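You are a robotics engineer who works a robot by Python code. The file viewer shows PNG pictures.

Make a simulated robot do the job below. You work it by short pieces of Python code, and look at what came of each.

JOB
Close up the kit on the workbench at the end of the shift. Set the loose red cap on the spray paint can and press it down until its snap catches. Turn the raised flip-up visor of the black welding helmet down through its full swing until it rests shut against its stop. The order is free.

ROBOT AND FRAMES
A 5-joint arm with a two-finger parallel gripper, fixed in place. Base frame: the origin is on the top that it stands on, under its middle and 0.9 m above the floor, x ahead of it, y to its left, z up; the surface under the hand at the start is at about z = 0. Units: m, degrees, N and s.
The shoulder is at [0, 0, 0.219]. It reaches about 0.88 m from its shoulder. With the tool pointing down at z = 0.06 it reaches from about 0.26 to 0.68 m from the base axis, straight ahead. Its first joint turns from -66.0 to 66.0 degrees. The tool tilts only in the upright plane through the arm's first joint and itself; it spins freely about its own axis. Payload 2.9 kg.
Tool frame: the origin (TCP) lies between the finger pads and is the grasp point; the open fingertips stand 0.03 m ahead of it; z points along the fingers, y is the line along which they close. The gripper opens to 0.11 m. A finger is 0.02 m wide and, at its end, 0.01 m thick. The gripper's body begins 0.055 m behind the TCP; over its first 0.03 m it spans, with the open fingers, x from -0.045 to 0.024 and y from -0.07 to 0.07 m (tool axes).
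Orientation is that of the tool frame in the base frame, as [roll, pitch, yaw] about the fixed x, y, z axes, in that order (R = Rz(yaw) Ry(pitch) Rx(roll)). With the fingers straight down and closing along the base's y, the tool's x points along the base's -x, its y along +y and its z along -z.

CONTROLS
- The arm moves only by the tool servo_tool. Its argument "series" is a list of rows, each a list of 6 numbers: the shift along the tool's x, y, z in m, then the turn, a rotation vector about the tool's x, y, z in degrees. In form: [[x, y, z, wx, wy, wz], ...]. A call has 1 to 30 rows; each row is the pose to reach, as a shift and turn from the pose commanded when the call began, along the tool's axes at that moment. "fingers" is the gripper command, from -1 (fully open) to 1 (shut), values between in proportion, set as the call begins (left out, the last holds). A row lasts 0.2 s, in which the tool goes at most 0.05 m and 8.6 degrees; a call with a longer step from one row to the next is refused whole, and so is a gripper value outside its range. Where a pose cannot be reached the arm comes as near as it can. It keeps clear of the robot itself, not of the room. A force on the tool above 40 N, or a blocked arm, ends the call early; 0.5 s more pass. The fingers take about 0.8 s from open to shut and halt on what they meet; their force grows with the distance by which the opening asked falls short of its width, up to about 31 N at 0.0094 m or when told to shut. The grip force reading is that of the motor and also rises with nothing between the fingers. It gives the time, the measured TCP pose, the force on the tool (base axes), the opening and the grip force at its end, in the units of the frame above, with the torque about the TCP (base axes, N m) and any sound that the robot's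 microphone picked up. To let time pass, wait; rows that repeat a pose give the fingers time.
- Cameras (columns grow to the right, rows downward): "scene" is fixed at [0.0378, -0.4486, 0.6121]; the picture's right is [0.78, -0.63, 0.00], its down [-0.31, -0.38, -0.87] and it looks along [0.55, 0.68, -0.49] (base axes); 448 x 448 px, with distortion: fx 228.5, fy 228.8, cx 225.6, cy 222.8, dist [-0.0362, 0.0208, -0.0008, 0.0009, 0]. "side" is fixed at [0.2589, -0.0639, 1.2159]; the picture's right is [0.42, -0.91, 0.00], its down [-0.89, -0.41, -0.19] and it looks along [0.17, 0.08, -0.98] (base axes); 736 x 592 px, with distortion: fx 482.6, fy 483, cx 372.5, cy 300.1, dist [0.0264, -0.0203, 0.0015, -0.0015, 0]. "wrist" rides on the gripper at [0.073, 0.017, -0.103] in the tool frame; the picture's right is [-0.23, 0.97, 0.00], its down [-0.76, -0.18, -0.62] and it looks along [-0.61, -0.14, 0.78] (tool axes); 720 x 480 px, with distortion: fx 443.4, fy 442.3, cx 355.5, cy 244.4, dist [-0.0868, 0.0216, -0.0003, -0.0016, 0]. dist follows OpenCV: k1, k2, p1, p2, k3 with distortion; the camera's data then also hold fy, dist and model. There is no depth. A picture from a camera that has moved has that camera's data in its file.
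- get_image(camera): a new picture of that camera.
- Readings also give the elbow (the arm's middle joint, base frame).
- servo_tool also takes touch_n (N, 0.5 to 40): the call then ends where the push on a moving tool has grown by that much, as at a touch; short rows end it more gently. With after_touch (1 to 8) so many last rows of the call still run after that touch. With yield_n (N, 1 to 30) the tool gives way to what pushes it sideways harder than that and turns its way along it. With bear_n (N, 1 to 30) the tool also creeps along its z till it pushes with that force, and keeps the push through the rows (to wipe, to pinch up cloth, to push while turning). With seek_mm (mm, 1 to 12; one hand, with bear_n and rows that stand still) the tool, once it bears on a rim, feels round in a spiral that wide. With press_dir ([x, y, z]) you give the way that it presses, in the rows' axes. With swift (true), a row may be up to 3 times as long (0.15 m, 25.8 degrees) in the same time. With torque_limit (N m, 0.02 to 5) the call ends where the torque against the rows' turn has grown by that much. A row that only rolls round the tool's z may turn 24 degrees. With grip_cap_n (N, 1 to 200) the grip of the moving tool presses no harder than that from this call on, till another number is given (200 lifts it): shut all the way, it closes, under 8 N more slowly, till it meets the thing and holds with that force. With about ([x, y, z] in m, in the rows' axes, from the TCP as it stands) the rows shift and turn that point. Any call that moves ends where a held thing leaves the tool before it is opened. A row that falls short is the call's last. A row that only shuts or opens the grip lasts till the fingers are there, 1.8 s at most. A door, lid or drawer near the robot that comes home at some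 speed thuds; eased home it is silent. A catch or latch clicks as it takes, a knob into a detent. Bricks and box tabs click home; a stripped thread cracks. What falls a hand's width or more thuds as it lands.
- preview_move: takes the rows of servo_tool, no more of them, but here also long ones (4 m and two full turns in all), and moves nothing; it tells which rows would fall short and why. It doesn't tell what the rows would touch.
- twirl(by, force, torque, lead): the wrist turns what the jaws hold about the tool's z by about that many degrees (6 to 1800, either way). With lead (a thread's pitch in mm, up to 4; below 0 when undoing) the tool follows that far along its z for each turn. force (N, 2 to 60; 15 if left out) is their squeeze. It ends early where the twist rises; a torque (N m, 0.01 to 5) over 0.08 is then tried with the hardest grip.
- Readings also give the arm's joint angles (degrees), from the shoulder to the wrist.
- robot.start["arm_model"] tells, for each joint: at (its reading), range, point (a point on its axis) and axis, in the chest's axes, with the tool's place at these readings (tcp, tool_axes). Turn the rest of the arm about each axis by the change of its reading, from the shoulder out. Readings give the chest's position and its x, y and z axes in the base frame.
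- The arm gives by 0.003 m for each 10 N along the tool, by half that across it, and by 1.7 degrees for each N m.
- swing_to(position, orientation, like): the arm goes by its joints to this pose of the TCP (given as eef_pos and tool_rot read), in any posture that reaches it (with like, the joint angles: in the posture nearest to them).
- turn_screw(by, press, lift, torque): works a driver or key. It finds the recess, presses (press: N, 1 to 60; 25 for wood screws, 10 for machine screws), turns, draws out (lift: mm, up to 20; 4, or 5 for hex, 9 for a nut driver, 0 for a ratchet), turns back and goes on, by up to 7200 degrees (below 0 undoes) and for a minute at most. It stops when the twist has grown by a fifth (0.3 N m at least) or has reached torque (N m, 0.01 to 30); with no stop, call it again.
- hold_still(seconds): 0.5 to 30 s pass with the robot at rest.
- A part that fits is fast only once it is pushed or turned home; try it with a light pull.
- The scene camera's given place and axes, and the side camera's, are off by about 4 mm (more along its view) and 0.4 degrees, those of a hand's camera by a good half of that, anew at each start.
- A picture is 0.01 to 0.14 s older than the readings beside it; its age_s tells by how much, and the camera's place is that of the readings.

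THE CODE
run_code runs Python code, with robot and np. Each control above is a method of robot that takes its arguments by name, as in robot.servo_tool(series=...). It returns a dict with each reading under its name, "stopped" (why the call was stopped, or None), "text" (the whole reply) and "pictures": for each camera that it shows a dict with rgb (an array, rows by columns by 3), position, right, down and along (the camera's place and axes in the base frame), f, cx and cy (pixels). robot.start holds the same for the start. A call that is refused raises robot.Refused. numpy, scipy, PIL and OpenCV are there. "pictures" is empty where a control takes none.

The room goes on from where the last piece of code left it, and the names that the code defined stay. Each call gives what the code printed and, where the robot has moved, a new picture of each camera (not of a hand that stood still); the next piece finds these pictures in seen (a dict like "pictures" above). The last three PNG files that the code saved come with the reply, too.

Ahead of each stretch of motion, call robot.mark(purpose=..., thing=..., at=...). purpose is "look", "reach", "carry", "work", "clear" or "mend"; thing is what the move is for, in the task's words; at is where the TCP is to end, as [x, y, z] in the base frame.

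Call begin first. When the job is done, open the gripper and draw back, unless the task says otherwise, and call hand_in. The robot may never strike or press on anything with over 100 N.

Request:
begin()

```text
The code runs in /workdir/runs/start0.
clock: 0.0
eef_pos: [0.311, 0.2329, 0.4497]
tool_rot: [-180.0, 0.0, 180.0]
wrist_force: [0.2, -0.6, 0.4]
ft_torque: [0.03, 0.01, 0.01]
grip_width: 0.1099
grasp_force: 0.1
joint angles: [-36.8, 5.3, 0.0, 73.3, 0.0, 101.4, 36.8]
elbow: [0.0478, 0.0372, 0.555]
chest position: [-0.0002, -0.0002, 0.2189]
chest axes: [[1.0, 0.0, 0.0], [0.0, 1.0, 0.0], [0.0, 0.0, 1.0]]
at 0 s; pictures: scene, wrist, side
```

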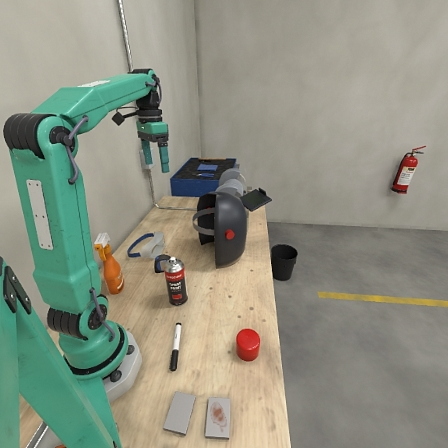

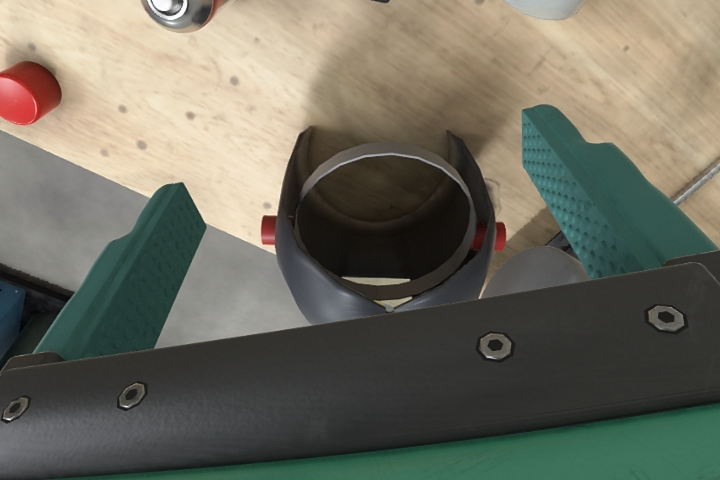

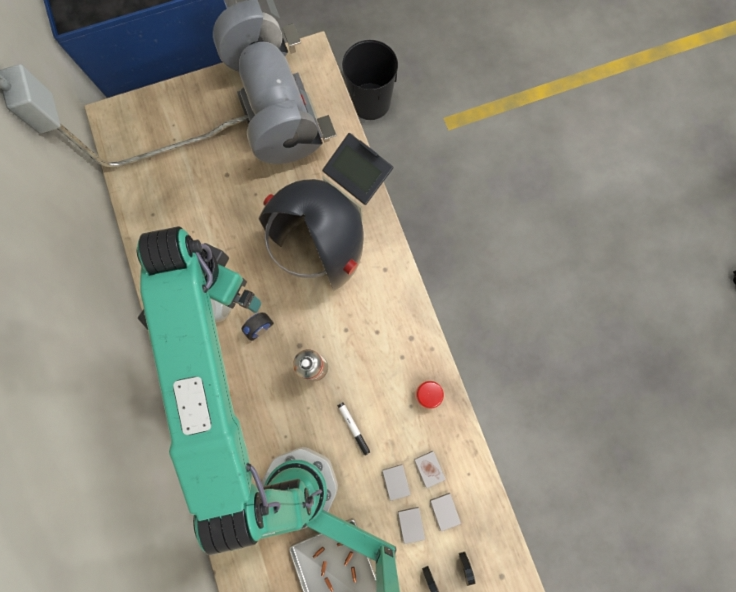

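```python
import cv2, pprint
from PIL import Image
s=robot.start
print(s.keys())
for k,v in s.items():
    if k!='pictures': print(k, v)
for k,p in s['pictures'].items():
    print(k,{a:b for a,b in p.items() if a!='rgb'})
    Image.fromarray(p['rgb']).save(f'{k}0.png')
def crop(p,box,sc,name):
    im=Image.fromarray(p['rgb']).crop(box)
    im=im.resize((int(im.width*sc),int(im.height*sc)),Image.BICUBIC); im.save(name)
P=s['pictures']
crop(P['scene'],(170,160,290,280),8,'a.png')
crop(P['side'],(250,120,410,300),6,'b.png')
crop(P['scene'],(150,240,280,380),7,'c.png')
```

```text
dict_keys(['stopped', 'text', 'clock', 'eef_pos', 'tool_rot', 'wrist_force', 'ft_torque', 'grip_width', 'grasp_force', 'joint angles', 'elbow', 'chest position', 'chest axes', 'pictures', 'arm_model'])
stopped None
text clock: 0.0
eef_pos: [0.311, 0.2329, 0.4497]
tool_rot: [-180.0, 0.0, 180.0]
wrist_force: [0.2, -0.6, 0.4]
ft_torque: [0.03, 0.01, 0.01]
grip_width: 0.1099
grasp_force: 0.1
joint angles: [-36.8, 5.3, 0.0, 73.3, 0.0, 101.4, 36.8]
elbow: [0.0478, 0.0372, 0.555]
chest position: [-0.0002, -0.0002, 0.2189]
chest axes: [[1.0, 0.0, 0.0], [0.0, 1.0, 0.0], [0.0, 0.0, 1.0]]
clock 0.0
eef_pos [0.311, 0.2329, 0.4497]
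tool_rot [-180.0, 0.0, 180.0]
wrist_force [0.2, -0.6, 0.4]
ft_torque [0.03, 0.01, 0.01]
grip_width 0.1099
grasp_force 0.1
joint angles [-36.8, 5.3, 0.0, 73.3, 0.0, 101.4, 36.8]
elbow [0.0478, 0.0372, 0.555]
chest position [-0.0002, -0.0002, 0.2189]
chest axes [[1.0, 0.0, 0.0], [0.0, 1.0, 0.0], [0.0, 0.0, 1.0]]
arm_model {'at': [-36.85, 5.28, 0.0, 73.33, 0.0, 101.4, 36.85], 'range': [[-64.0, 64.0], [-84.0, 118.0], [0.0, 0.0], [2.0, 147.0], [0.0, 0.0], [-107.0, 124.0], [-172.0, 172.0]], 'point': [[0.0, 0.0, -0.119], [0.0, 0.0, 0.0], [0.0075, 0.0056, 0.1016], [0.0482, 0.0361, 0.3359], [0.129, 0.0966, 0.3859], [0.3103, 0.2326, 0.4316], [0.3103, 0.2326, 0.3656]], 'axis': [[0.0, 0.0, -1.0], [-0.5997, 0.8002, 0.0], [0.0, 0.0, 0.0], [-0.5997, 0.8002, 0.0], [0.0, 0.0, 0.0], [-0.5997, 0.8002, 0.0], [-0.0001, 0.0, -1.0]], 'slides': [False, False, False, False, False, False, False], 'tcp': [0.3103, 0.2325, 0.2306], 'tool_axes': [[-1.0, 0.0, 0.0001], [0.0, 1.0, 0.0], [-0.0001, 0.0, -1.0]]}
scene {'position': array([ 0.0378, -0.4486,  0.6121]), 'right': array([ 0.7773, -0.6292,  0.    ]), 'down': array([-0.3078, -0.3803, -0.8721]), 'along': array([ 0.5487,  0.6779, -0.4893]), 'f': 228.5, 'cx': 225.6, 'cy': 222.8, 'fy': 228.8, 'dist': array([-0.0362,  0.0208, -0.0008,  0.0009,  0.    ]), 'model': 'radial', 'age_s': 0.048}
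wrist {'position': array([0.2369, 0.249 , 0.5516]), 'right': array([0.2275, 0.9737, 0.0011]), 'down': array([ 0.7619, -0.1787,  0.6226]), 'along': array([ 0.6064, -0.1409, -0.7826]), 'f': 443.4, 'cx': 355.5, 'cy': 244.4, 'fy': 442.3, 'dist': array([-0.0868,  0.0216, -0.0003, -0.0016,  0.    ]), 'model': 'radial', 'age_s': 0.04}
side {'position': array([ 0.2589, -0.0639,  1.2159]), 'right': array([ 0.4185, -0.9082,  0.    ]), 'down': array([-0.8914, -0.4107, -0.1916]), 'along': array([ 0.174 ,  0.0802, -0.9815]), 'f': 482.6, 'cx': 372.5, 'cy': 300.1, 'fy': 483.0, 'dist': array([ 0.0264, -0.0203,  0.0015, -0.0015,  0.    ]), 'model': 'radial', 'age_s': 0.059}
at 0 s; pictures: a.png, b.png, c.png
```

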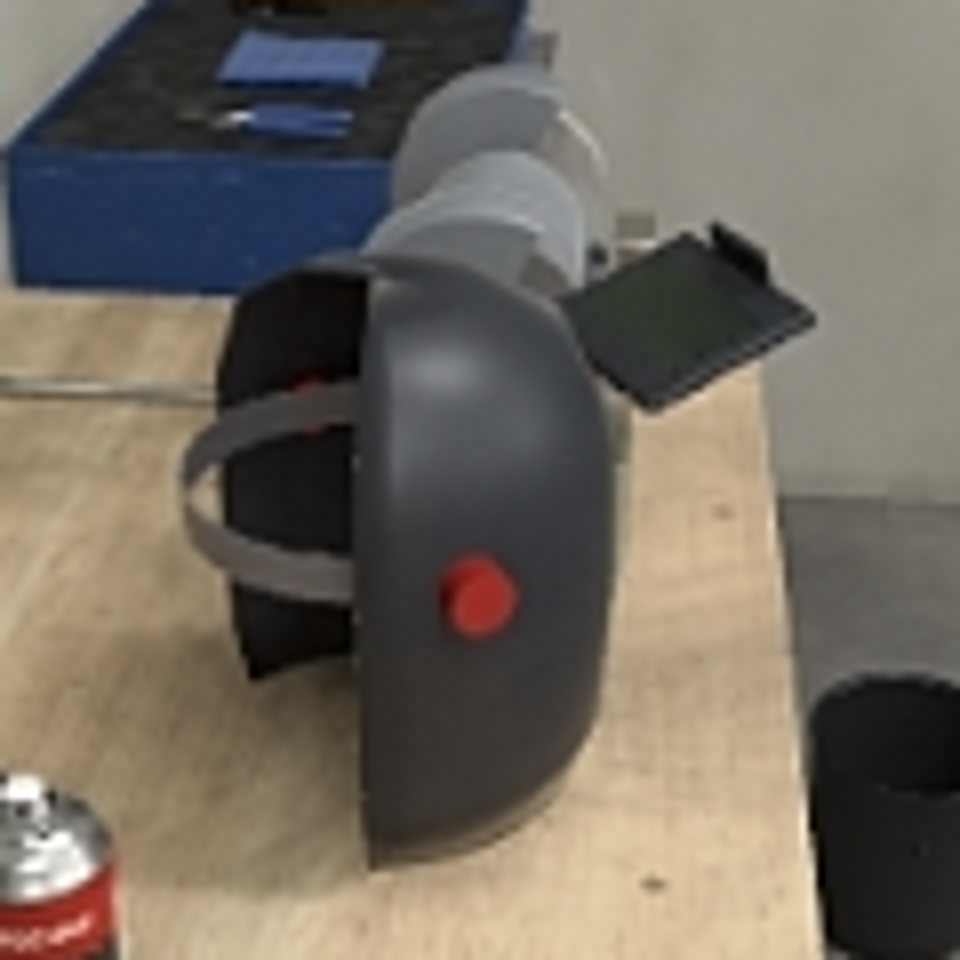

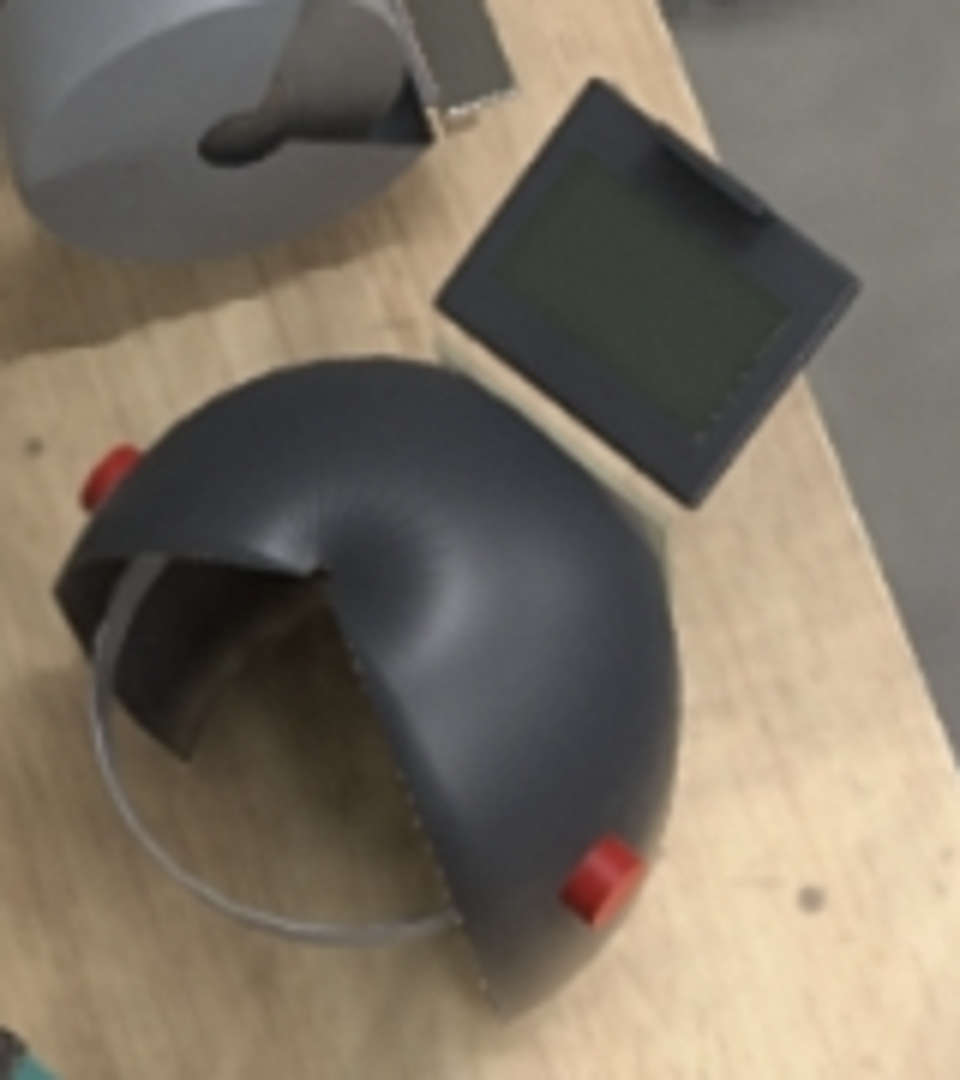

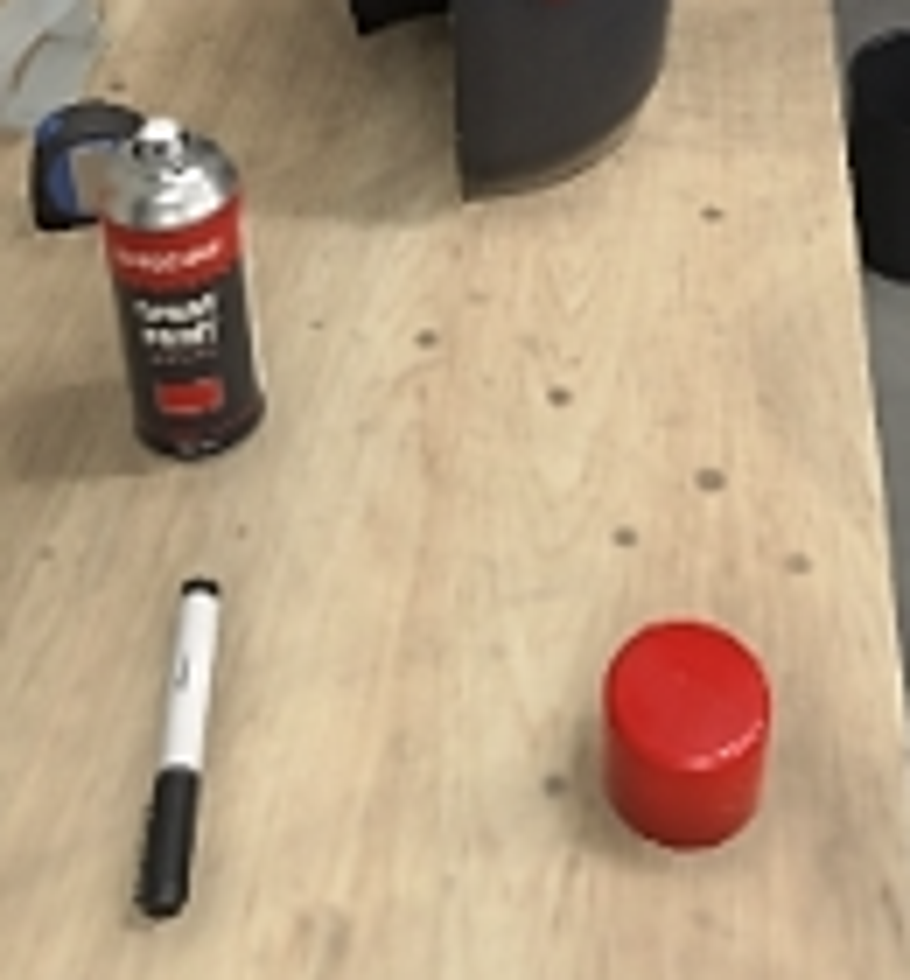

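```python
from scipy.spatial.transform import Rotation as Rot
from scipy.optimize import least_squares
np.set_printoptions(precision=4,suppress=True)
def KD(p): return np.array([[p['f'],0,p['cx']],[0,p.get('fy',p['f']),p['cy']],[0,0,1.]]), np.array(p['dist'],float)
def Rc(p): return np.array([p['right'],p['down'],p['along']],float)
def ray(p,uv):
    K,D=KD(p)
    n=cv2.undistortPointsIter(np.array([[uv]],float),K,D,None,None,(cv2.TERM_CRITERIA_COUNT|cv2.TERM_CRITERIA_EPS,100,1e-9))[0,0]
    d=Rc(p).T@np.array([n[0],n[1],1.]); return np.array(p['position'],float), d/np.linalg.norm(d)
def proj(p,X):
    K,D=KD(p); X=np.atleast_2d(X).astype(float)
    Xc=(X-p['position'])@Rc(p).T
    return cv2.projectPoints(Xc,np.zeros(3),np.zeros(3),K,D)[0][:,0]
def onz(p,uv,z):
    o,d=ray(p,uv); return o+d*(z-o[2])/d[2]
def tri(*obs):
    A=np.zeros((3,3));b=np.zeros(3)
    rs=[ray(p,uv) for p,uv in obs]
    for o,d in rs:
        M=np.eye(3)-np.outer(d,d);A+=M;b+=M@o
    X=np.linalg.solve(A,b)
    return X,[round(float(np.linalg.norm(np.cross(X-o,d))),4) for o,d in rs]
def cu(box,sc,u,v): return (box[0]+(u+.5)/sc-.5, box[1]+(v+.5)/sc-.5)
A=lambda u,v:(P['scene'],cu((170,160),8,u,v))
B=lambda u,v:(P['side'],cu((250,120),6,u,v))
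C=lambda u,v:(P['scene'],cu((150,240),7,u,v))
print('hinge near',tri(A(650,408),B(694,508)))
print('tip near',tri(A(817,315),B(860,285)))
print('tip far',tri(A(690,231),B(595,77)))
print('hinge far',tri(A(555,298),B(436,300)))
print('tab near',tri(A(768,258),B(765,212)))
print('tab far',tri(A(715,224),B(660,130)))
print('knob near',tri(A(480,600),B(620,893)))
print('helmet apex',tri(A(372,275),B(325,570)))
print('helmet bottom near',tri(A(370,868),B(503,1020)))
print('helmet bottom far',tri(A(250,680),B(187,760)))
crop(P['side'],(280,335,460,425),6,'a.png')
crop(P['wrist'],(0,0,260,160),4,'b.png')
crop(P['wrist'],(240,100,540,340),3.5,'c.png')
```

```text
hinge near (array([0.627 , 0.1221, 0.2107]), [0.0012, 0.0012])
tip near (array([0.7171, 0.097 , 0.2446]), [0.0014, 0.0014])
tip far (array([0.7502, 0.2184, 0.2457]), [0.0012, 0.0012])
hinge far (array([0.6603, 0.2374, 0.2225]), [0.006, 0.006])
tab near (array([0.7204, 0.1359, 0.2624]), [0.002, 0.002])
tab far (array([0.7317, 0.1832, 0.2645]), [0.0011, 0.0011])
knob near (array([0.4928, 0.0916, 0.1667]), [0.0007, 0.0007])
helmet apex (array([0.5283, 0.2156, 0.2771]), [0.0003, 0.0003])
helmet bottom near (array([ 0.4594,  0.1383, -0.0044]), [0.0016, 0.0016])
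helmet bottom far (array([ 0.5052,  0.3147, -0.0032]), [0.0002, 0.0002])
at 0 s; pictures: a.png, b.png, c.png
```

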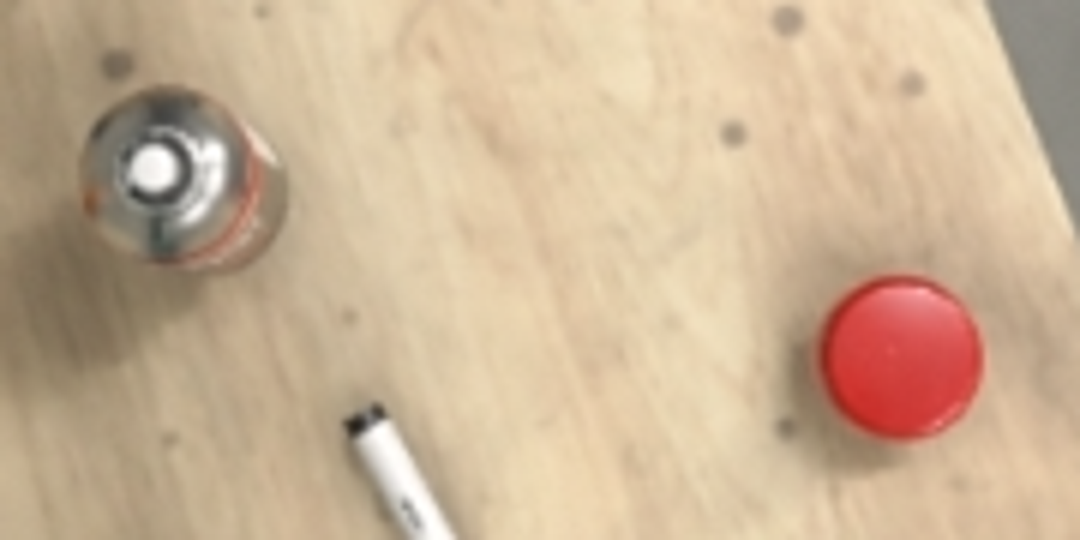

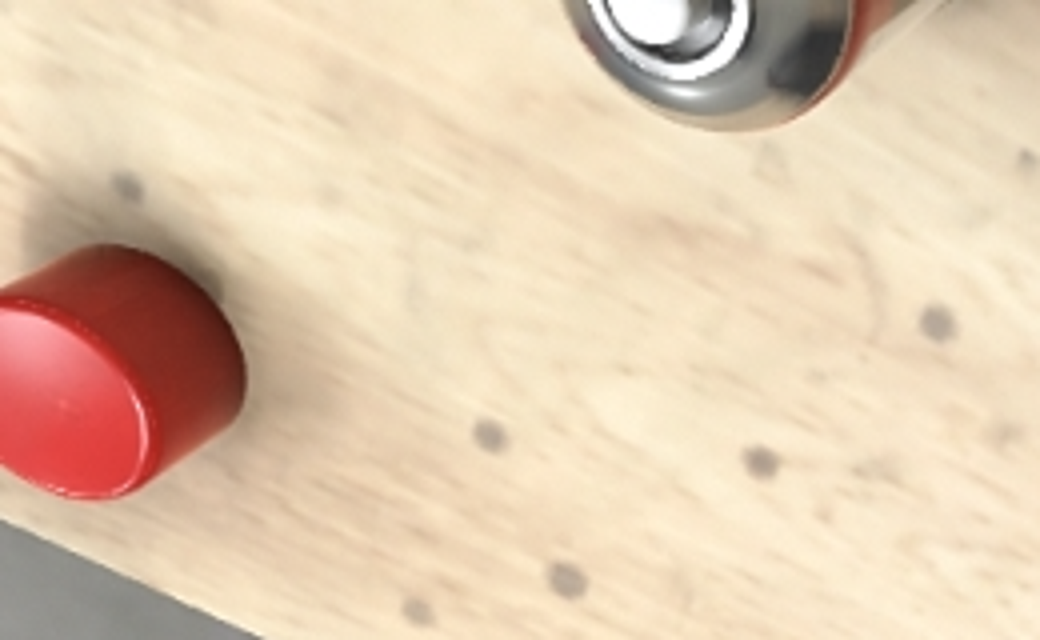

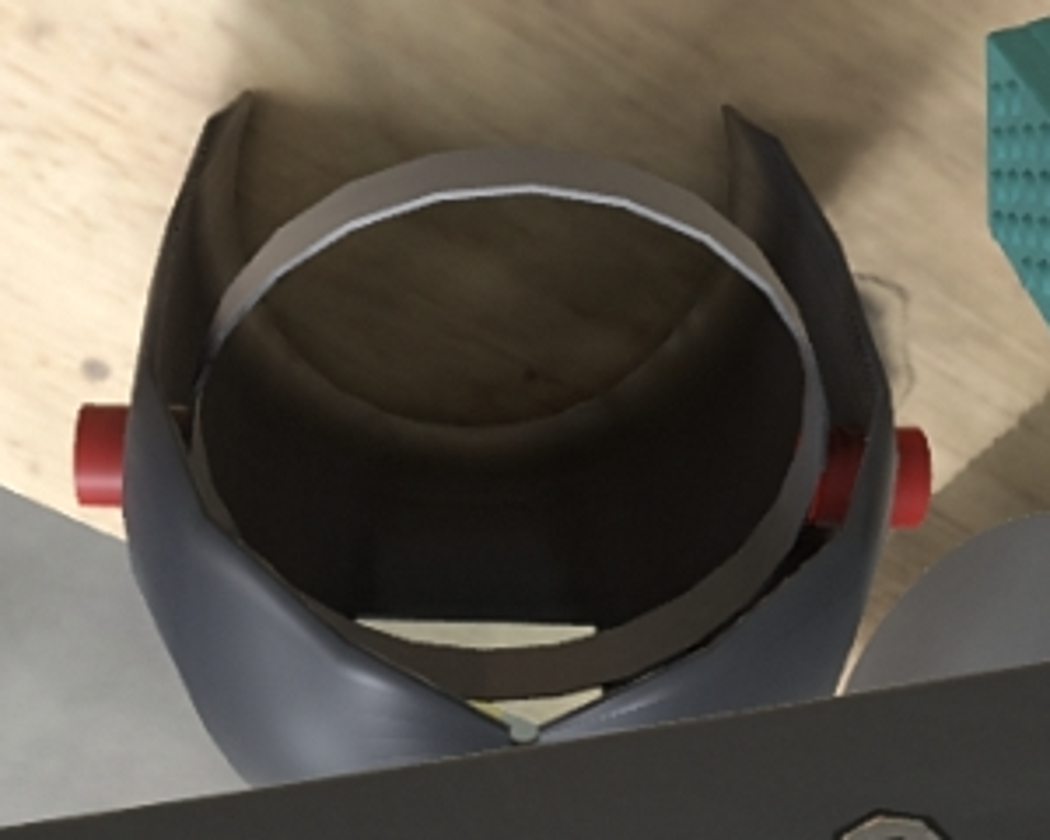

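```python
from scipy.ndimage import gaussian_filter
def blob(p,uv,r=3,s=1.2):
    g=p['rgb'].astype(float).mean(2)
    u0,v0=int(round(uv[0])),int(round(uv[1]))
    R=r+3
    sub=g[v0-R:v0+R+1,u0-R:u0+R+1]
    yy,xx=np.mgrid[v0-R:v0+R+1,u0-R:u0+R+1]
    f=lambda q:(q[0]+q[5]*(xx-u0)+q[6]*(yy-v0)-q[1]*np.exp(-((xx-q[2])**2+(yy-q[3])**2)/(2*q[4]**2))-sub).ravel()
    q=least_squares(f,[sub.mean(),40,uv[0],uv[1],s,0,0]).x
    return q[2:4],q[1],q[4]
ks=[(427,339),(559,396),(710,479),(625,537),(797,563),(554,785),(711,213)]
obs={}
for i,k in enumerate(ks):
    uv=blob(P['scene'],C(*k)[1],1)[0]
    X=onz(P['scene'],uv,0)
    o={'scene':uv}
    for c,r,sg in (('side',2,1.5),('wrist',5,2.5)):
        g=proj(P[c],X)[0]
        b=blob(P[c],g,r,sg); o[c]=b[0]
        print(i,c,g,b,onz(P[c],b[0],0)-X)
    print(X); obs[i]=o
S=lambda u,v:(P['side'],cu((280,335),6,u,v))
W=lambda u,v:(P['wrist'],cu((0,0),4,u,v))
print('nozzle',tri(C(160,128),S(153,167),W(645,10)))
print('cap top',tri(C(687,692),S(903,358),W(62,405)))
```

```text
0 side [348.3385 330.9137] (array([345.582 , 329.7105]), np.float64(71.52069960209275), np.float64(1.529498358734581)) [-0.0002  0.0077  0.    ]
0 wrist [231.006   82.1261] (array([233.9685,  80.2556]), np.float64(68.09355009628352), np.float64(3.160393820770357)) [-0.0013  0.0045  0.    ]
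[0.3767 0.0578 0.    ]
1 side [379.3437 332.787 ] (array([376.7568, 331.8828]), np.float64(80.35745818959944), np.float64(-1.5450281533902304)) [-0.0007  0.0069  0.    ]
1 wrist [187.5811 116.6125] (array([190.018, 115.189]), np.float64(84.90231690532235), np.float64(2.9448927376547496)) [-0.001  0.004  0.   ]
[ 0.4052 -0.0156  0.    ]
2 side [413.5519 338.5867] (array([410.7965, 337.9557]), np.float64(65.1440076730779), np.float64(1.920687379751906)) [-0.0015  0.007   0.    ]
2 wrist [139.4187 146.2349] (array([141.3571, 144.6702]), np.float64(68.78358453566341), np.float64(3.385040844890753)) [-0.0015  0.0039  0.    ]
[ 0.428  -0.1002  0.    ]
3 side [404.4097 357.4761] (array([401.6837, 356.8734]), np.float64(68.26598268021341), np.float64(1.5437478489454362)) [-0.0015  0.0069  0.    ]
3 wrist [120.5622 110.3279] (array([122.2685, 108.6737]), np.float64(68.42752948087328), np.float64(2.7674796322271242)) [-0.0015  0.0035  0.    ]
[ 0.375  -0.0985  0.    ]
4 side [434.1459 349.0797] (array([431.3505, 348.7253]), np.float64(49.51806918470649), np.float64(1.563006643121771)) [-0.0021  0.0068  0.    ]
4 wrist [102.5358 153.9018] (array([103.9764, 152.3524]), np.float64(48.937182439393226), np.float64(2.503800850502476)) [-0.0016  0.0034  0.    ]
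[ 0.4255 -0.1579  0.    ]
5 side [413.6734 406.2484] (array([410.8485, 405.9847]), np.float64(45.80324922332981), np.float64(1.4735215572567046)) [-0.0023  0.0066  0.    ]
5 wrist [30.4391 49.3602] (array([31.3106, 46.2575]), np.float64(50.99059652262506), np.float64(2.852280183092939)) [-0.0029  0.0035  0.    ]
[ 0.2758 -0.1676  0.    ]
6 side [386.8787 270.7626] (array([384.656 , 269.3376]), np.float64(70.99715036538662), np.float64(1.633616951996489)) [0.001  0.0068 0.    ]
6 wrist [263.9694 205.3157] (array([266.717 , 205.2858]), np.float64(68.68159875119436), np.float64(2.525052355880605)) [0.0009 0.004  0.    ]
[0.5606 0.034  0.    ]
nozzle (array([0.2607, 0.0915, 0.1754]), [0.0029, 0.0038, 0.0022])
cap top (array([ 0.3191, -0.1903,  0.0458]), [0.0029, 0.0033, 0.0004])
at 0 s; pictures: none, as the robot has not moved
```

```python
def RofR(r): return Rot.from_euler('xyz',r['tool_rot'],degrees=True).as_matrix()
cmd={'p':np.array(s['eef_pos']),'R':RofR(s)}
R0=np.diag([-1.,1,-1])
def torows(poses):
    return [list(map(float,np.r_[cmd['R'].T@(np.array(p)-cmd['p']),Rot.from_matrix(cmd['R'].T@R).as_rotvec(degrees=True)])) for p,R in poses]
r=robot.preview_move(series=torows([([0.319,-0.19,0.15],R0),([0.319,-0.19,0.04],R0),([0.319,-0.19,0.15],R0),([0.27,0.0,0.25],R0),([0.261,0.091,0.25],R0),([0.261,0.091,0.21],R0),([0.261,0.091,0.18],R0),([0.261,0.091,0.16],R0)]))
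print(r['text'])
def circ(c,rad,z,n=72):
    a=np.linspace(0,2*np.pi,n); return np.c_[c[0]+rad*np.cos(a),c[1]+rad*np.sin(a),np.full(n,z)]
def overlay(p,box,sc,curves,name=None):
    im=Image.fromarray(p['rgb']).crop(box); im=np.array(im.resize((int(im.width*sc),int(im.height*sc)),Image.BICUBIC))
    for X in curves:
        uv=(proj(p,X)-box[:2]+.5)*sc-.5
        if len(uv)==1: cv2.circle(im,tuple(int(a) for a in uv[0]),3,(0,255,255),1)
        else: cv2.polylines(im,[np.round(uv*16).astype(np.int32)],False,(0,255,0),1,cv2.LINE_AA,4)
    if name: Image.fromarray(im).save(name)
    return im
# bundle adjustment of the cameras' mount errors
def adj(p,e):
    q=dict(p); R=Rc(p); q['position']=np.array(p['position'])+R.T@e[:3]
    R2=(R.T@Rot.from_rotvec(e[3:]).as_matrix()).T
    q['right'],q['down'],q['along']=R2; return q
CI={'scene':0,'side':1,'wrist':2}
tracks=[]
for i,o in obs.items(): tracks.append({'z':0,'o':[(c,P[c],o[c]) for c in o],'s':0.3})
tracks.append({'z':None,'s':0.8,'o':[('scene',)+C(160,128),('side',)+S(153,167),('wrist',)+W(645,10)]})
tracks.append({'z':None,'s':0.6,'o':[('scene',)+C(687,690),('side',)+S(903,358),('wrist',)+W(62,405)]})
def bundle(tracks):
    X0=[tri(*[(p,uv) for c,p,uv in t['o']])[0] if t['z'] is None else onz(t['o'][0][1],t['o'][0][2],0) for t in tracks]
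    pri=np.array([[.003,.003,.005]+[np.radians(.3)]*3]*2+[[.002,.002,.003]+[np.radians(.2)]*3])
    def f(x):
        E=x[:18].reshape(3,6)*pri; X=x[18:].reshape(-1,3); res=[x[:18]]
        cache={}
        for t,Xi in zip(tracks,X):
            for c,p,uv in t['o']:
                if id(p) not in cache: cache[id(p)]=adj(p,E[CI[c]])
                res.append((proj(cache[id(p)],Xi)[0]-uv)/(t['s']*(2 if c=='wrist' else 1)))
            if t['z'] is not None: res.append([(Xi[2]-t['z'])/0.0003])
        return np.concatenate(res)
    o=least_squares(f,np.r_[np.zeros(18),np.ravel(X0)],loss='soft_l1',f_scale=2,x_scale='jac')
    return o.x[:18].reshape(3,6)*pri,o.x[18:].reshape(-1,3),o
E,X,o=bundle(tracks); print(E,X,o.cost)
Q={c:adj(P[c],E[CI[c]]) for c in P}
can=X[-2];cap=X[-1]
cv=[circ(cap,.033,0),circ(cap,.033,cap[2]),circ(can,.033,0),circ(can,.033,.14)]
overlay(Q['scene'],(150,240,280,380),7,cv,'a.png');overlay(Q['side'],(280,335,460,425),6,cv,'b.png');overlay(Q['wrist'],(0,0,260,160),4,cv,'c.png');
```

```text
every row is in reach
[[-0.0017 -0.0005 -0.0017  0.0027 -0.0004  0.0025]
 [ 0.0007 -0.      0.0005 -0.0007  0.0018 -0.0035]
 [ 0.      0.0003  0.0009 -0.0005 -0.0001 -0.0007]] [[ 0.3766  0.062   0.    ]
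 [ 0.4052 -0.0118 -0.    ]
 [ 0.4276 -0.0966 -0.    ]
 [ 0.3745 -0.0951  0.    ]
 [ 0.4248 -0.1546 -0.    ]
 [ 0.2744 -0.1646  0.    ]
 [ 0.5621  0.038   0.    ]
 [ 0.2604  0.0908  0.1785]
 [ 0.3195 -0.1902  0.0474]] 3.031425536772666
at 0 s; pictures: scene, wrist, side, a.png, b.png, c.png
```

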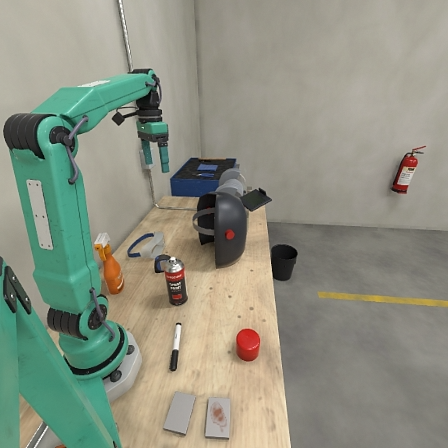

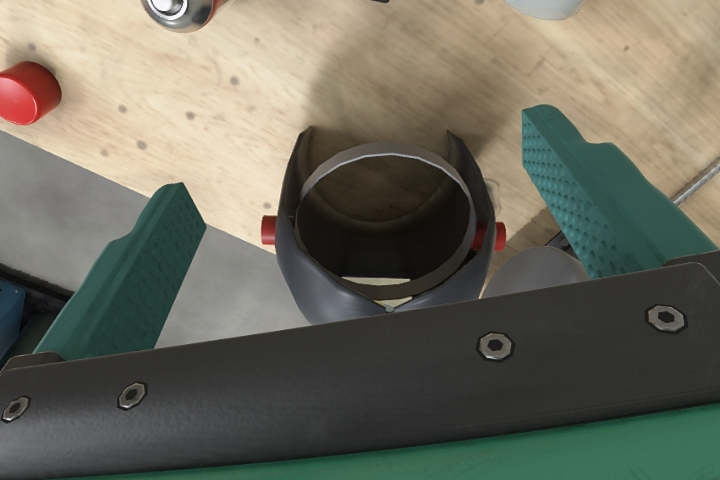

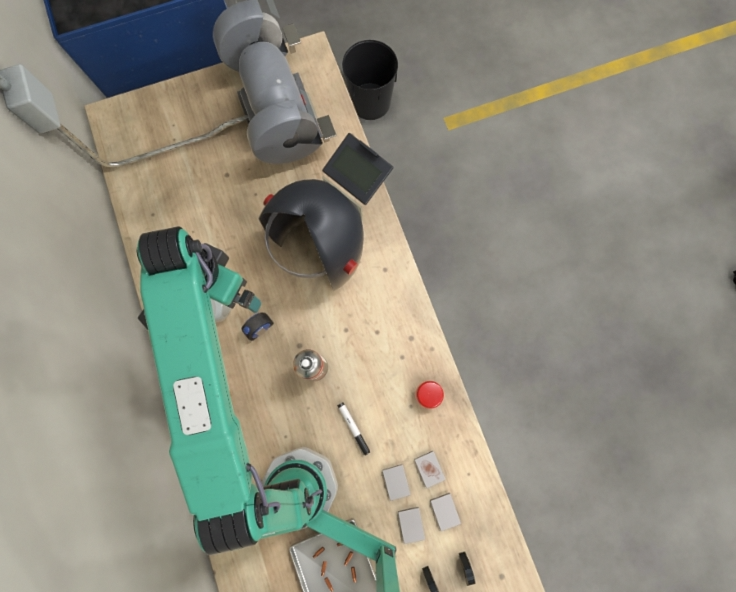

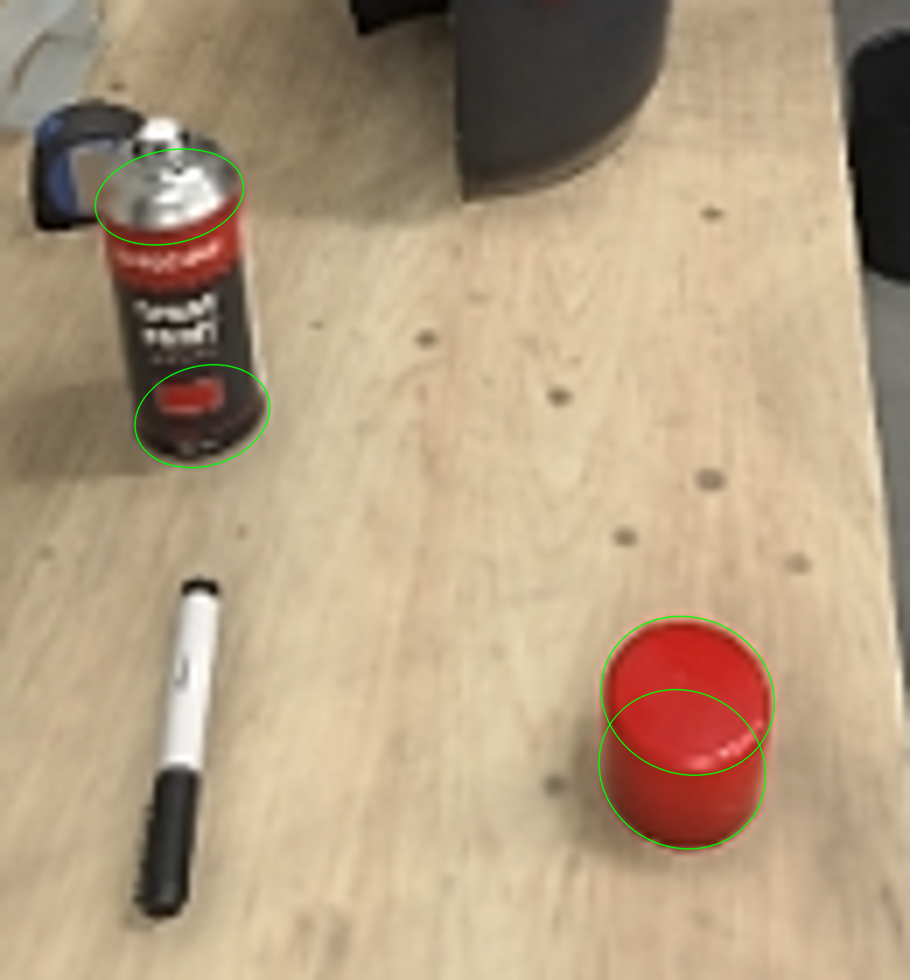

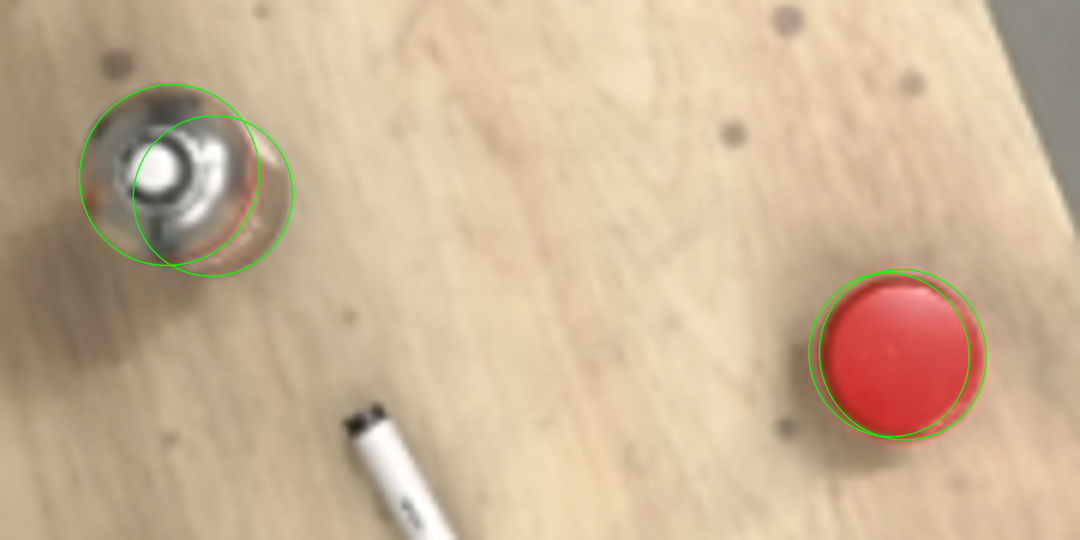

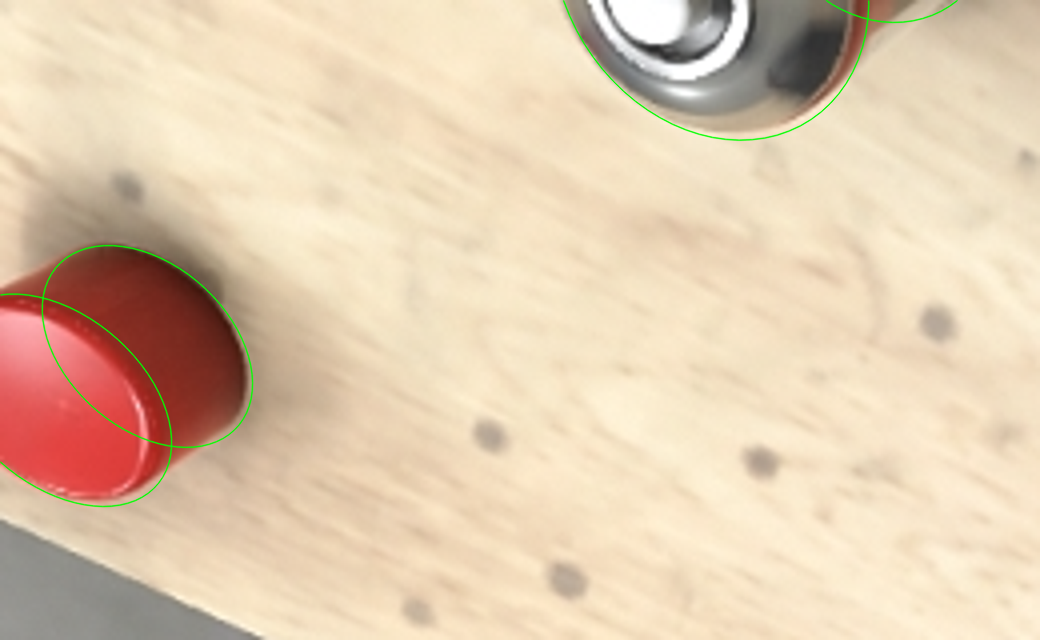

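```python
from scipy.special import comb
def bez(pts,step=0.04):
    pts=np.array(pts,float);n=len(pts)-1;t=np.linspace(0,1,400)[:,None]
    c=sum(comb(n,i)*t**i*(1-t)**(n-i)*pts[i] for i in range(n+1))
    L=np.r_[0,np.cumsum(np.linalg.norm(np.diff(c,axis=0),axis=1))]
    N=max(2,int(np.ceil(L[-1]/step+2)))
    v=np.array([min(1,(i+1)/3,(N-i)/3) for i in range(N)]); ss=np.cumsum(v)/v.sum()
    return np.array([[np.interp(a*L[-1],L,c[:,k]) for k in range(3)] for a in ss]),ss
def go(poses,show=True,**kw):
    global last
    r=robot.servo_tool(series=torows(poses),**kw); last=r
    if r['stopped'] is None and not any(k in kw for k in('bear_n','yield_n')):
        cmd['p']=np.array(poses[-1][0],float);cmd['R']=poses[-1][1]
    else:
        cmd['p']=np.array(r['eef_pos']);cmd['R']=RofR(r)
    if show: print(r['text'])
    return r
robot.mark(purpose='reach',thing='red cap',at=[0.3195,-0.190,0.039])
pts,_=bez([cmd['p'],[0.33,-0.03,0.36],[0.3195,-0.190,0.27],[0.3195,-0.190,0.11]],0.045)
r1=go([(p,R0) for p in pts],fingers=-1)
P1=r1['pictures']
overlay(adj(P1['wrist'],E[2]),(200,0,520,260),3,cv[:2],'a.png');
```

```text
clock: 3.5
eef_pos: [0.3172, -0.1884, 0.1119]
tool_rot: [-180.0, 0.0, 180.0]
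wrist_force: [-0.3, 0.4, 0.4]
ft_torque: [0.02, -0.02, -0.03]
grip_width: 0.1099
grasp_force: 0.0
joint angles: [30.9, 14.9, 0.0, 121.9, 0.0, 43.2, -30.9]
elbow: [0.0979, -0.0589, 0.5393]
joints allow a turn about the tool's z of: [200.0, -140.0]
chest position: [-0.0002, -0.0002, 0.2189]
chest axes: [[1.0, 0.0, 0.0], [0.0, 1.0, 0.0], [0.0, 0.0, 1.0]]
Traceback (most recent call last):
  File "code5", line 23, in <module>
    overlay(adj(P1['wrist'],E[2]),(200,0,520,260),3,cv[:2],'a.png');
                ~~^^^^^^^^^
KeyError: 'wrist'
at 4 s; pictures: scene, wrist, side
```

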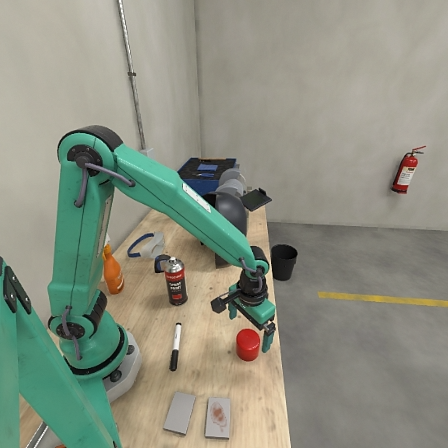

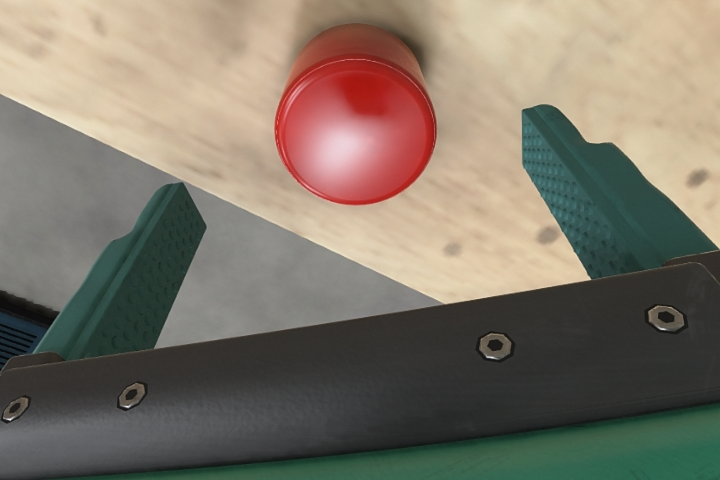

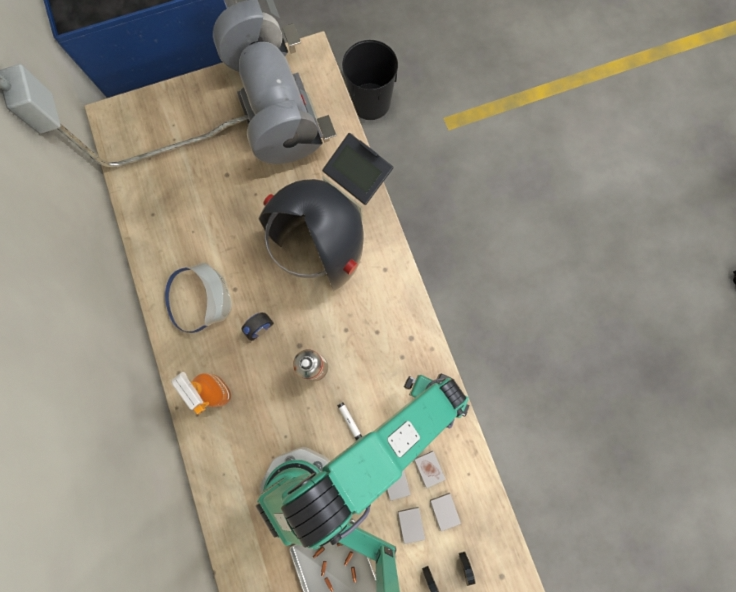

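```python
P1=dict(seen)
print({a:b for a,b in P1['wrist'].items() if a!='rgb'})
g=robot.get_image(camera='wrist'); print(g['text'], g.keys())
print({a:b for a,b in g['pictures']['wrist'].items() if a!='rgb'})
w=P1['wrist']
for i in (1,2,4):
    gs=proj(adj(w,E[2]),X[i])[0]; b=blob(w,gs,12,6); print(i,gs,b)
    tracks[i]['o'].append(('wrist',w,b[0]))
E,X,o=bundle(tracks); print(E,X,o.cost)
cap=X[8];can=X[7]
cv=[circ(cap,.032,0),circ(cap,.031,cap[2]),cap[None]]
tp=np.array(r1['eef_pos'])
fing=[tp+np.array([[-.01,sy*.055,0.02],[-.01,sy*.055,-.03],[.01,sy*.055,-.03],[.01,sy*.055,.02]]) for sy in(-1,1)]
overlay(adj(w,E[2]),(120,0,620,300),2.5,cv+fing,'a.png');
```

```text
{'position': array([ 0.2432, -0.1727,  0.2135]), 'right': array([0.2273, 0.9738, 0.0015]), 'down': array([ 0.7612, -0.1786,  0.6234]), 'along': array([ 0.6074, -0.1406, -0.7819]), 'f': 443.4, 'cx': 355.5, 'cy': 244.4, 'fy': 442.3, 'dist': array([-0.0868,  0.0216, -0.0003, -0.0016,  0.    ]), 'model': 'radial', 'age_s': 0.032}
taken dict_keys(['stopped', 'text', 'taken', 'pictures'])
{'position': array([ 0.2432, -0.1727,  0.2135]), 'right': array([0.2273, 0.9738, 0.0015]), 'down': array([ 0.7612, -0.1786,  0.6234]), 'along': array([ 0.6074, -0.1406, -0.7819]), 'f': 443.4, 'cx': 355.5, 'cy': 244.4, 'fy': 442.3, 'dist': array([-0.0868,  0.0216, -0.0003, -0.0016,  0.    ]), 'model': 'radial', 'age_s': 0.032}
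1 [691.3468 176.9273] (array([697.6804, 177.6001]), np.float64(85.01154072830825), np.float64(6.84765154917475))
2 [544.0108 233.5381] (array([545.2114, 236.3991]), np.float64(59.797905436231474), np.float64(6.343158907472708))
4 [449.8079 246.8761] (array([452.3823, 248.9388]), np.float64(47.30071273687383), np.float64(5.982945245155513))
[[-0.0014 -0.0005 -0.0007  0.002  -0.0007  0.0022]
 [ 0.0008 -0.0001  0.0026 -0.0011  0.002  -0.004 ]
 [-0.0001 -0.0009  0.004  -0.0007 -0.0021 -0.002 ]] [[ 0.3765  0.0614  0.    ]
 [ 0.4047 -0.0117  0.0001]
 [ 0.4278 -0.0975 -0.    ]
 [ 0.3745 -0.0954  0.    ]
 [ 0.4248 -0.1545  0.    ]
 [ 0.2747 -0.1647 -0.    ]
 [ 0.5615  0.0375  0.    ]
 [ 0.2608  0.0905  0.1779]
 [ 0.3198 -0.1902  0.0471]] 7.1031914095888515
at 4 s; pictures: a.png
```

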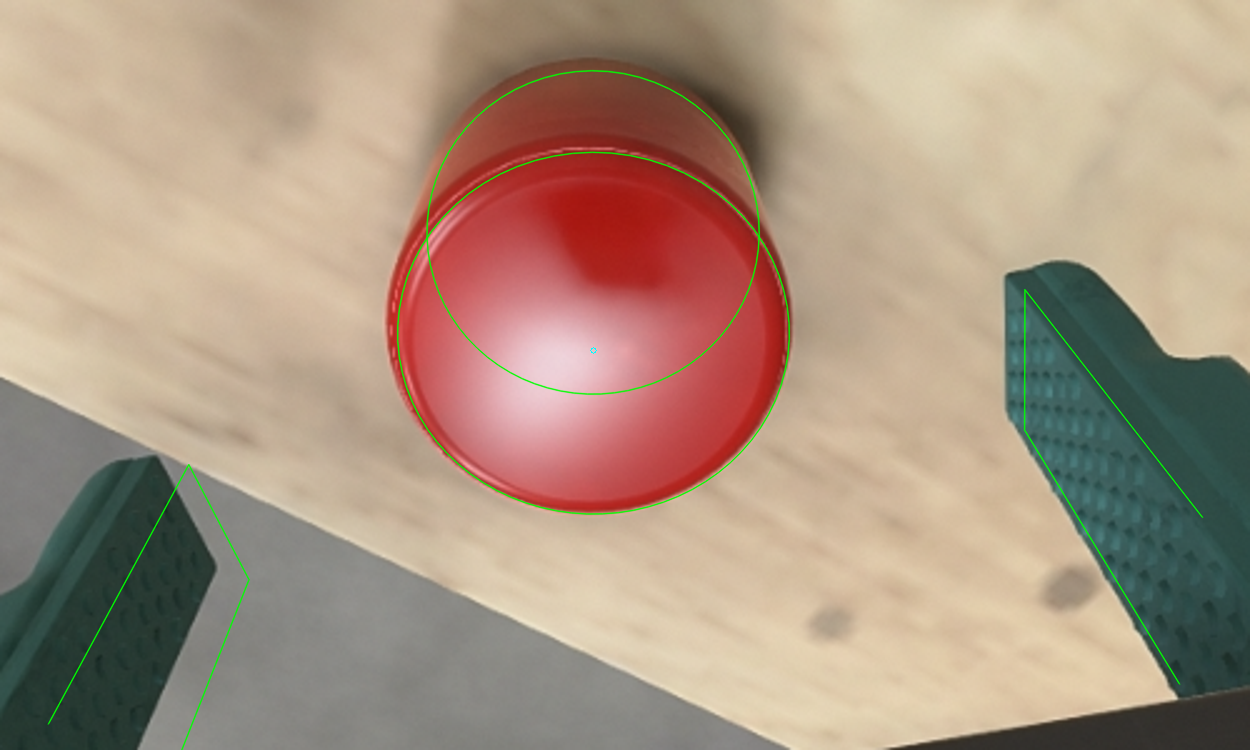

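```python
# wrist camera in the tool frame (given)
wt=dict(P['wrist']); wt['position']=np.array([0.0738,0.0162,-0.1021])
for k in('right','down','along'): wt[k]=R0.T@(P['wrist'][k]+w[k])/2
FU=np.array([cu((120,0),2.5,*a) for a in [(157,455),(217,568),(1005,272),(1006,411)]])
def bundle(tracks):
    X0=[tri(*[(p,uv) for c,p,uv in t['o']])[0] if t['z'] is None else onz(t['o'][0][1],t['o'][0][2],0) for t in tracks]
    pri=np.array([[.003,.003,.005]+[np.radians(.3)]*3]*2+[[.002,.002,.003]+[np.radians(.2)]*3])
    ids=list({id(p) for t in tracks for c,p,uv in t['o'] if c=='wrist'}); n=len(ids); pn=np.array([.0005]*3+[.001]*3)
    m=20+6*n
    def f(x):
        E=x[:18].reshape(3,6)*pri; X=x[m:].reshape(-1,3); res=[x[:m]]
        N=x[20:m].reshape(n,6)*pn
        hw=.01+x[18]*.001; zt=.03+x[19]*.001
        F=np.array([[hw,-.055,zt],[-hw,-.055,zt],[hw,.055,zt],[-hw,.055,zt]])
        res.append((proj(adj(wt,E[2]),F)-FU).ravel()/2)
        cache={}
        for t,Xi in zip(tracks,X):
            for c,p,uv in t['o']:
                if id(p) not in cache: cache[id(p)]=adj(p,E[CI[c]]+(N[ids.index(id(p))] if c=='wrist' else 0))
                res.append((proj(cache[id(p)],Xi)[0]-uv)/(t['s']*(2 if c=='wrist' else 1)))
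            if t['z'] is not None: res.append([(Xi[2]-t['z'])/0.0003])
        return np.concatenate(res)
    o=least_squares(f,np.r_[np.zeros(m),np.ravel(X0)],loss='soft_l1',f_scale=2,x_scale='jac')
    print('finger',o.x[18:20],o.fun[m:m+8]*2,'noise',o.x[20:m])
    return o.x[:18].reshape(3,6)*pri,o.x[m:].reshape(-1,3),o
E,X,o=bundle(tracks); print(E,X,o.cost)
cap=X[8];can=X[7]
wa=adj(w,E[2])
top=[(387,330),(410,420),(470,482),(590,514),(700,485),(770,412),(792,330)]
bot=[(440,170),(480,100),(530,69),(590,58),(650,70),(700,102),(740,160)]
def fitc(p,uvs,z):
    Y=np.array([onz(p,uv,z) for uv in uvs])[:,:2]
    o=least_squares(lambda q:np.linalg.norm(Y-q[:2],axis=1)-q[2],np.r_[Y.mean(0),.03]); return o.x,np.abs(o.fun).max()
print(fitc(wa,[cu((120,0),2.5,*a) for a in top],.044),fitc(wa,[cu((120,0),2.5,*a) for a in bot],.0))
cv=[circ(cap,.0325,0),circ(cap,.0325,.042),circ(cap,.03,cap[2]),cap[None]]
overlay(wa,(120,0,620,300),2.5,cv+fing,'a.png');
```

```text
finger [-0.3284 -0.6461] [ 0.75   -0.6513  1.1727 -0.4397 -0.4899  0.429  -0.2286  0.6098] noise [-0.1544  0.13   -0.2517 -0.1058 -0.3153 -0.2323  0.0667 -0.0591  0.0884
  0.0324 -0.0253  0.0585]
[[-0.0011 -0.001   0.0021  0.0033  0.0002  0.0022]
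 [ 0.0007 -0.0009  0.0034  0.001   0.0017 -0.0032]
 [ 0.0029  0.0006  0.006  -0.001  -0.0027 -0.0011]] [[ 0.3795  0.0634  0.    ]
 [ 0.4076 -0.01    0.    ]
 [ 0.4306 -0.0956 -0.0001]
 [ 0.3773 -0.0934 -0.    ]
 [ 0.4275 -0.1525  0.    ]
 [ 0.2775 -0.1626 -0.    ]
 [ 0.5644  0.0393  0.    ]
 [ 0.2637  0.0925  0.1775]
 [ 0.3225 -0.1882  0.0469]] 9.765760493114174
(array([ 0.3233, -0.1889,  0.0326]), np.float64(0.0003473682045685919)) (array([ 0.3187, -0.1874,  0.03  ]), np.float64(0.00025369624704948274))
at 4 s; pictures: a.png
```

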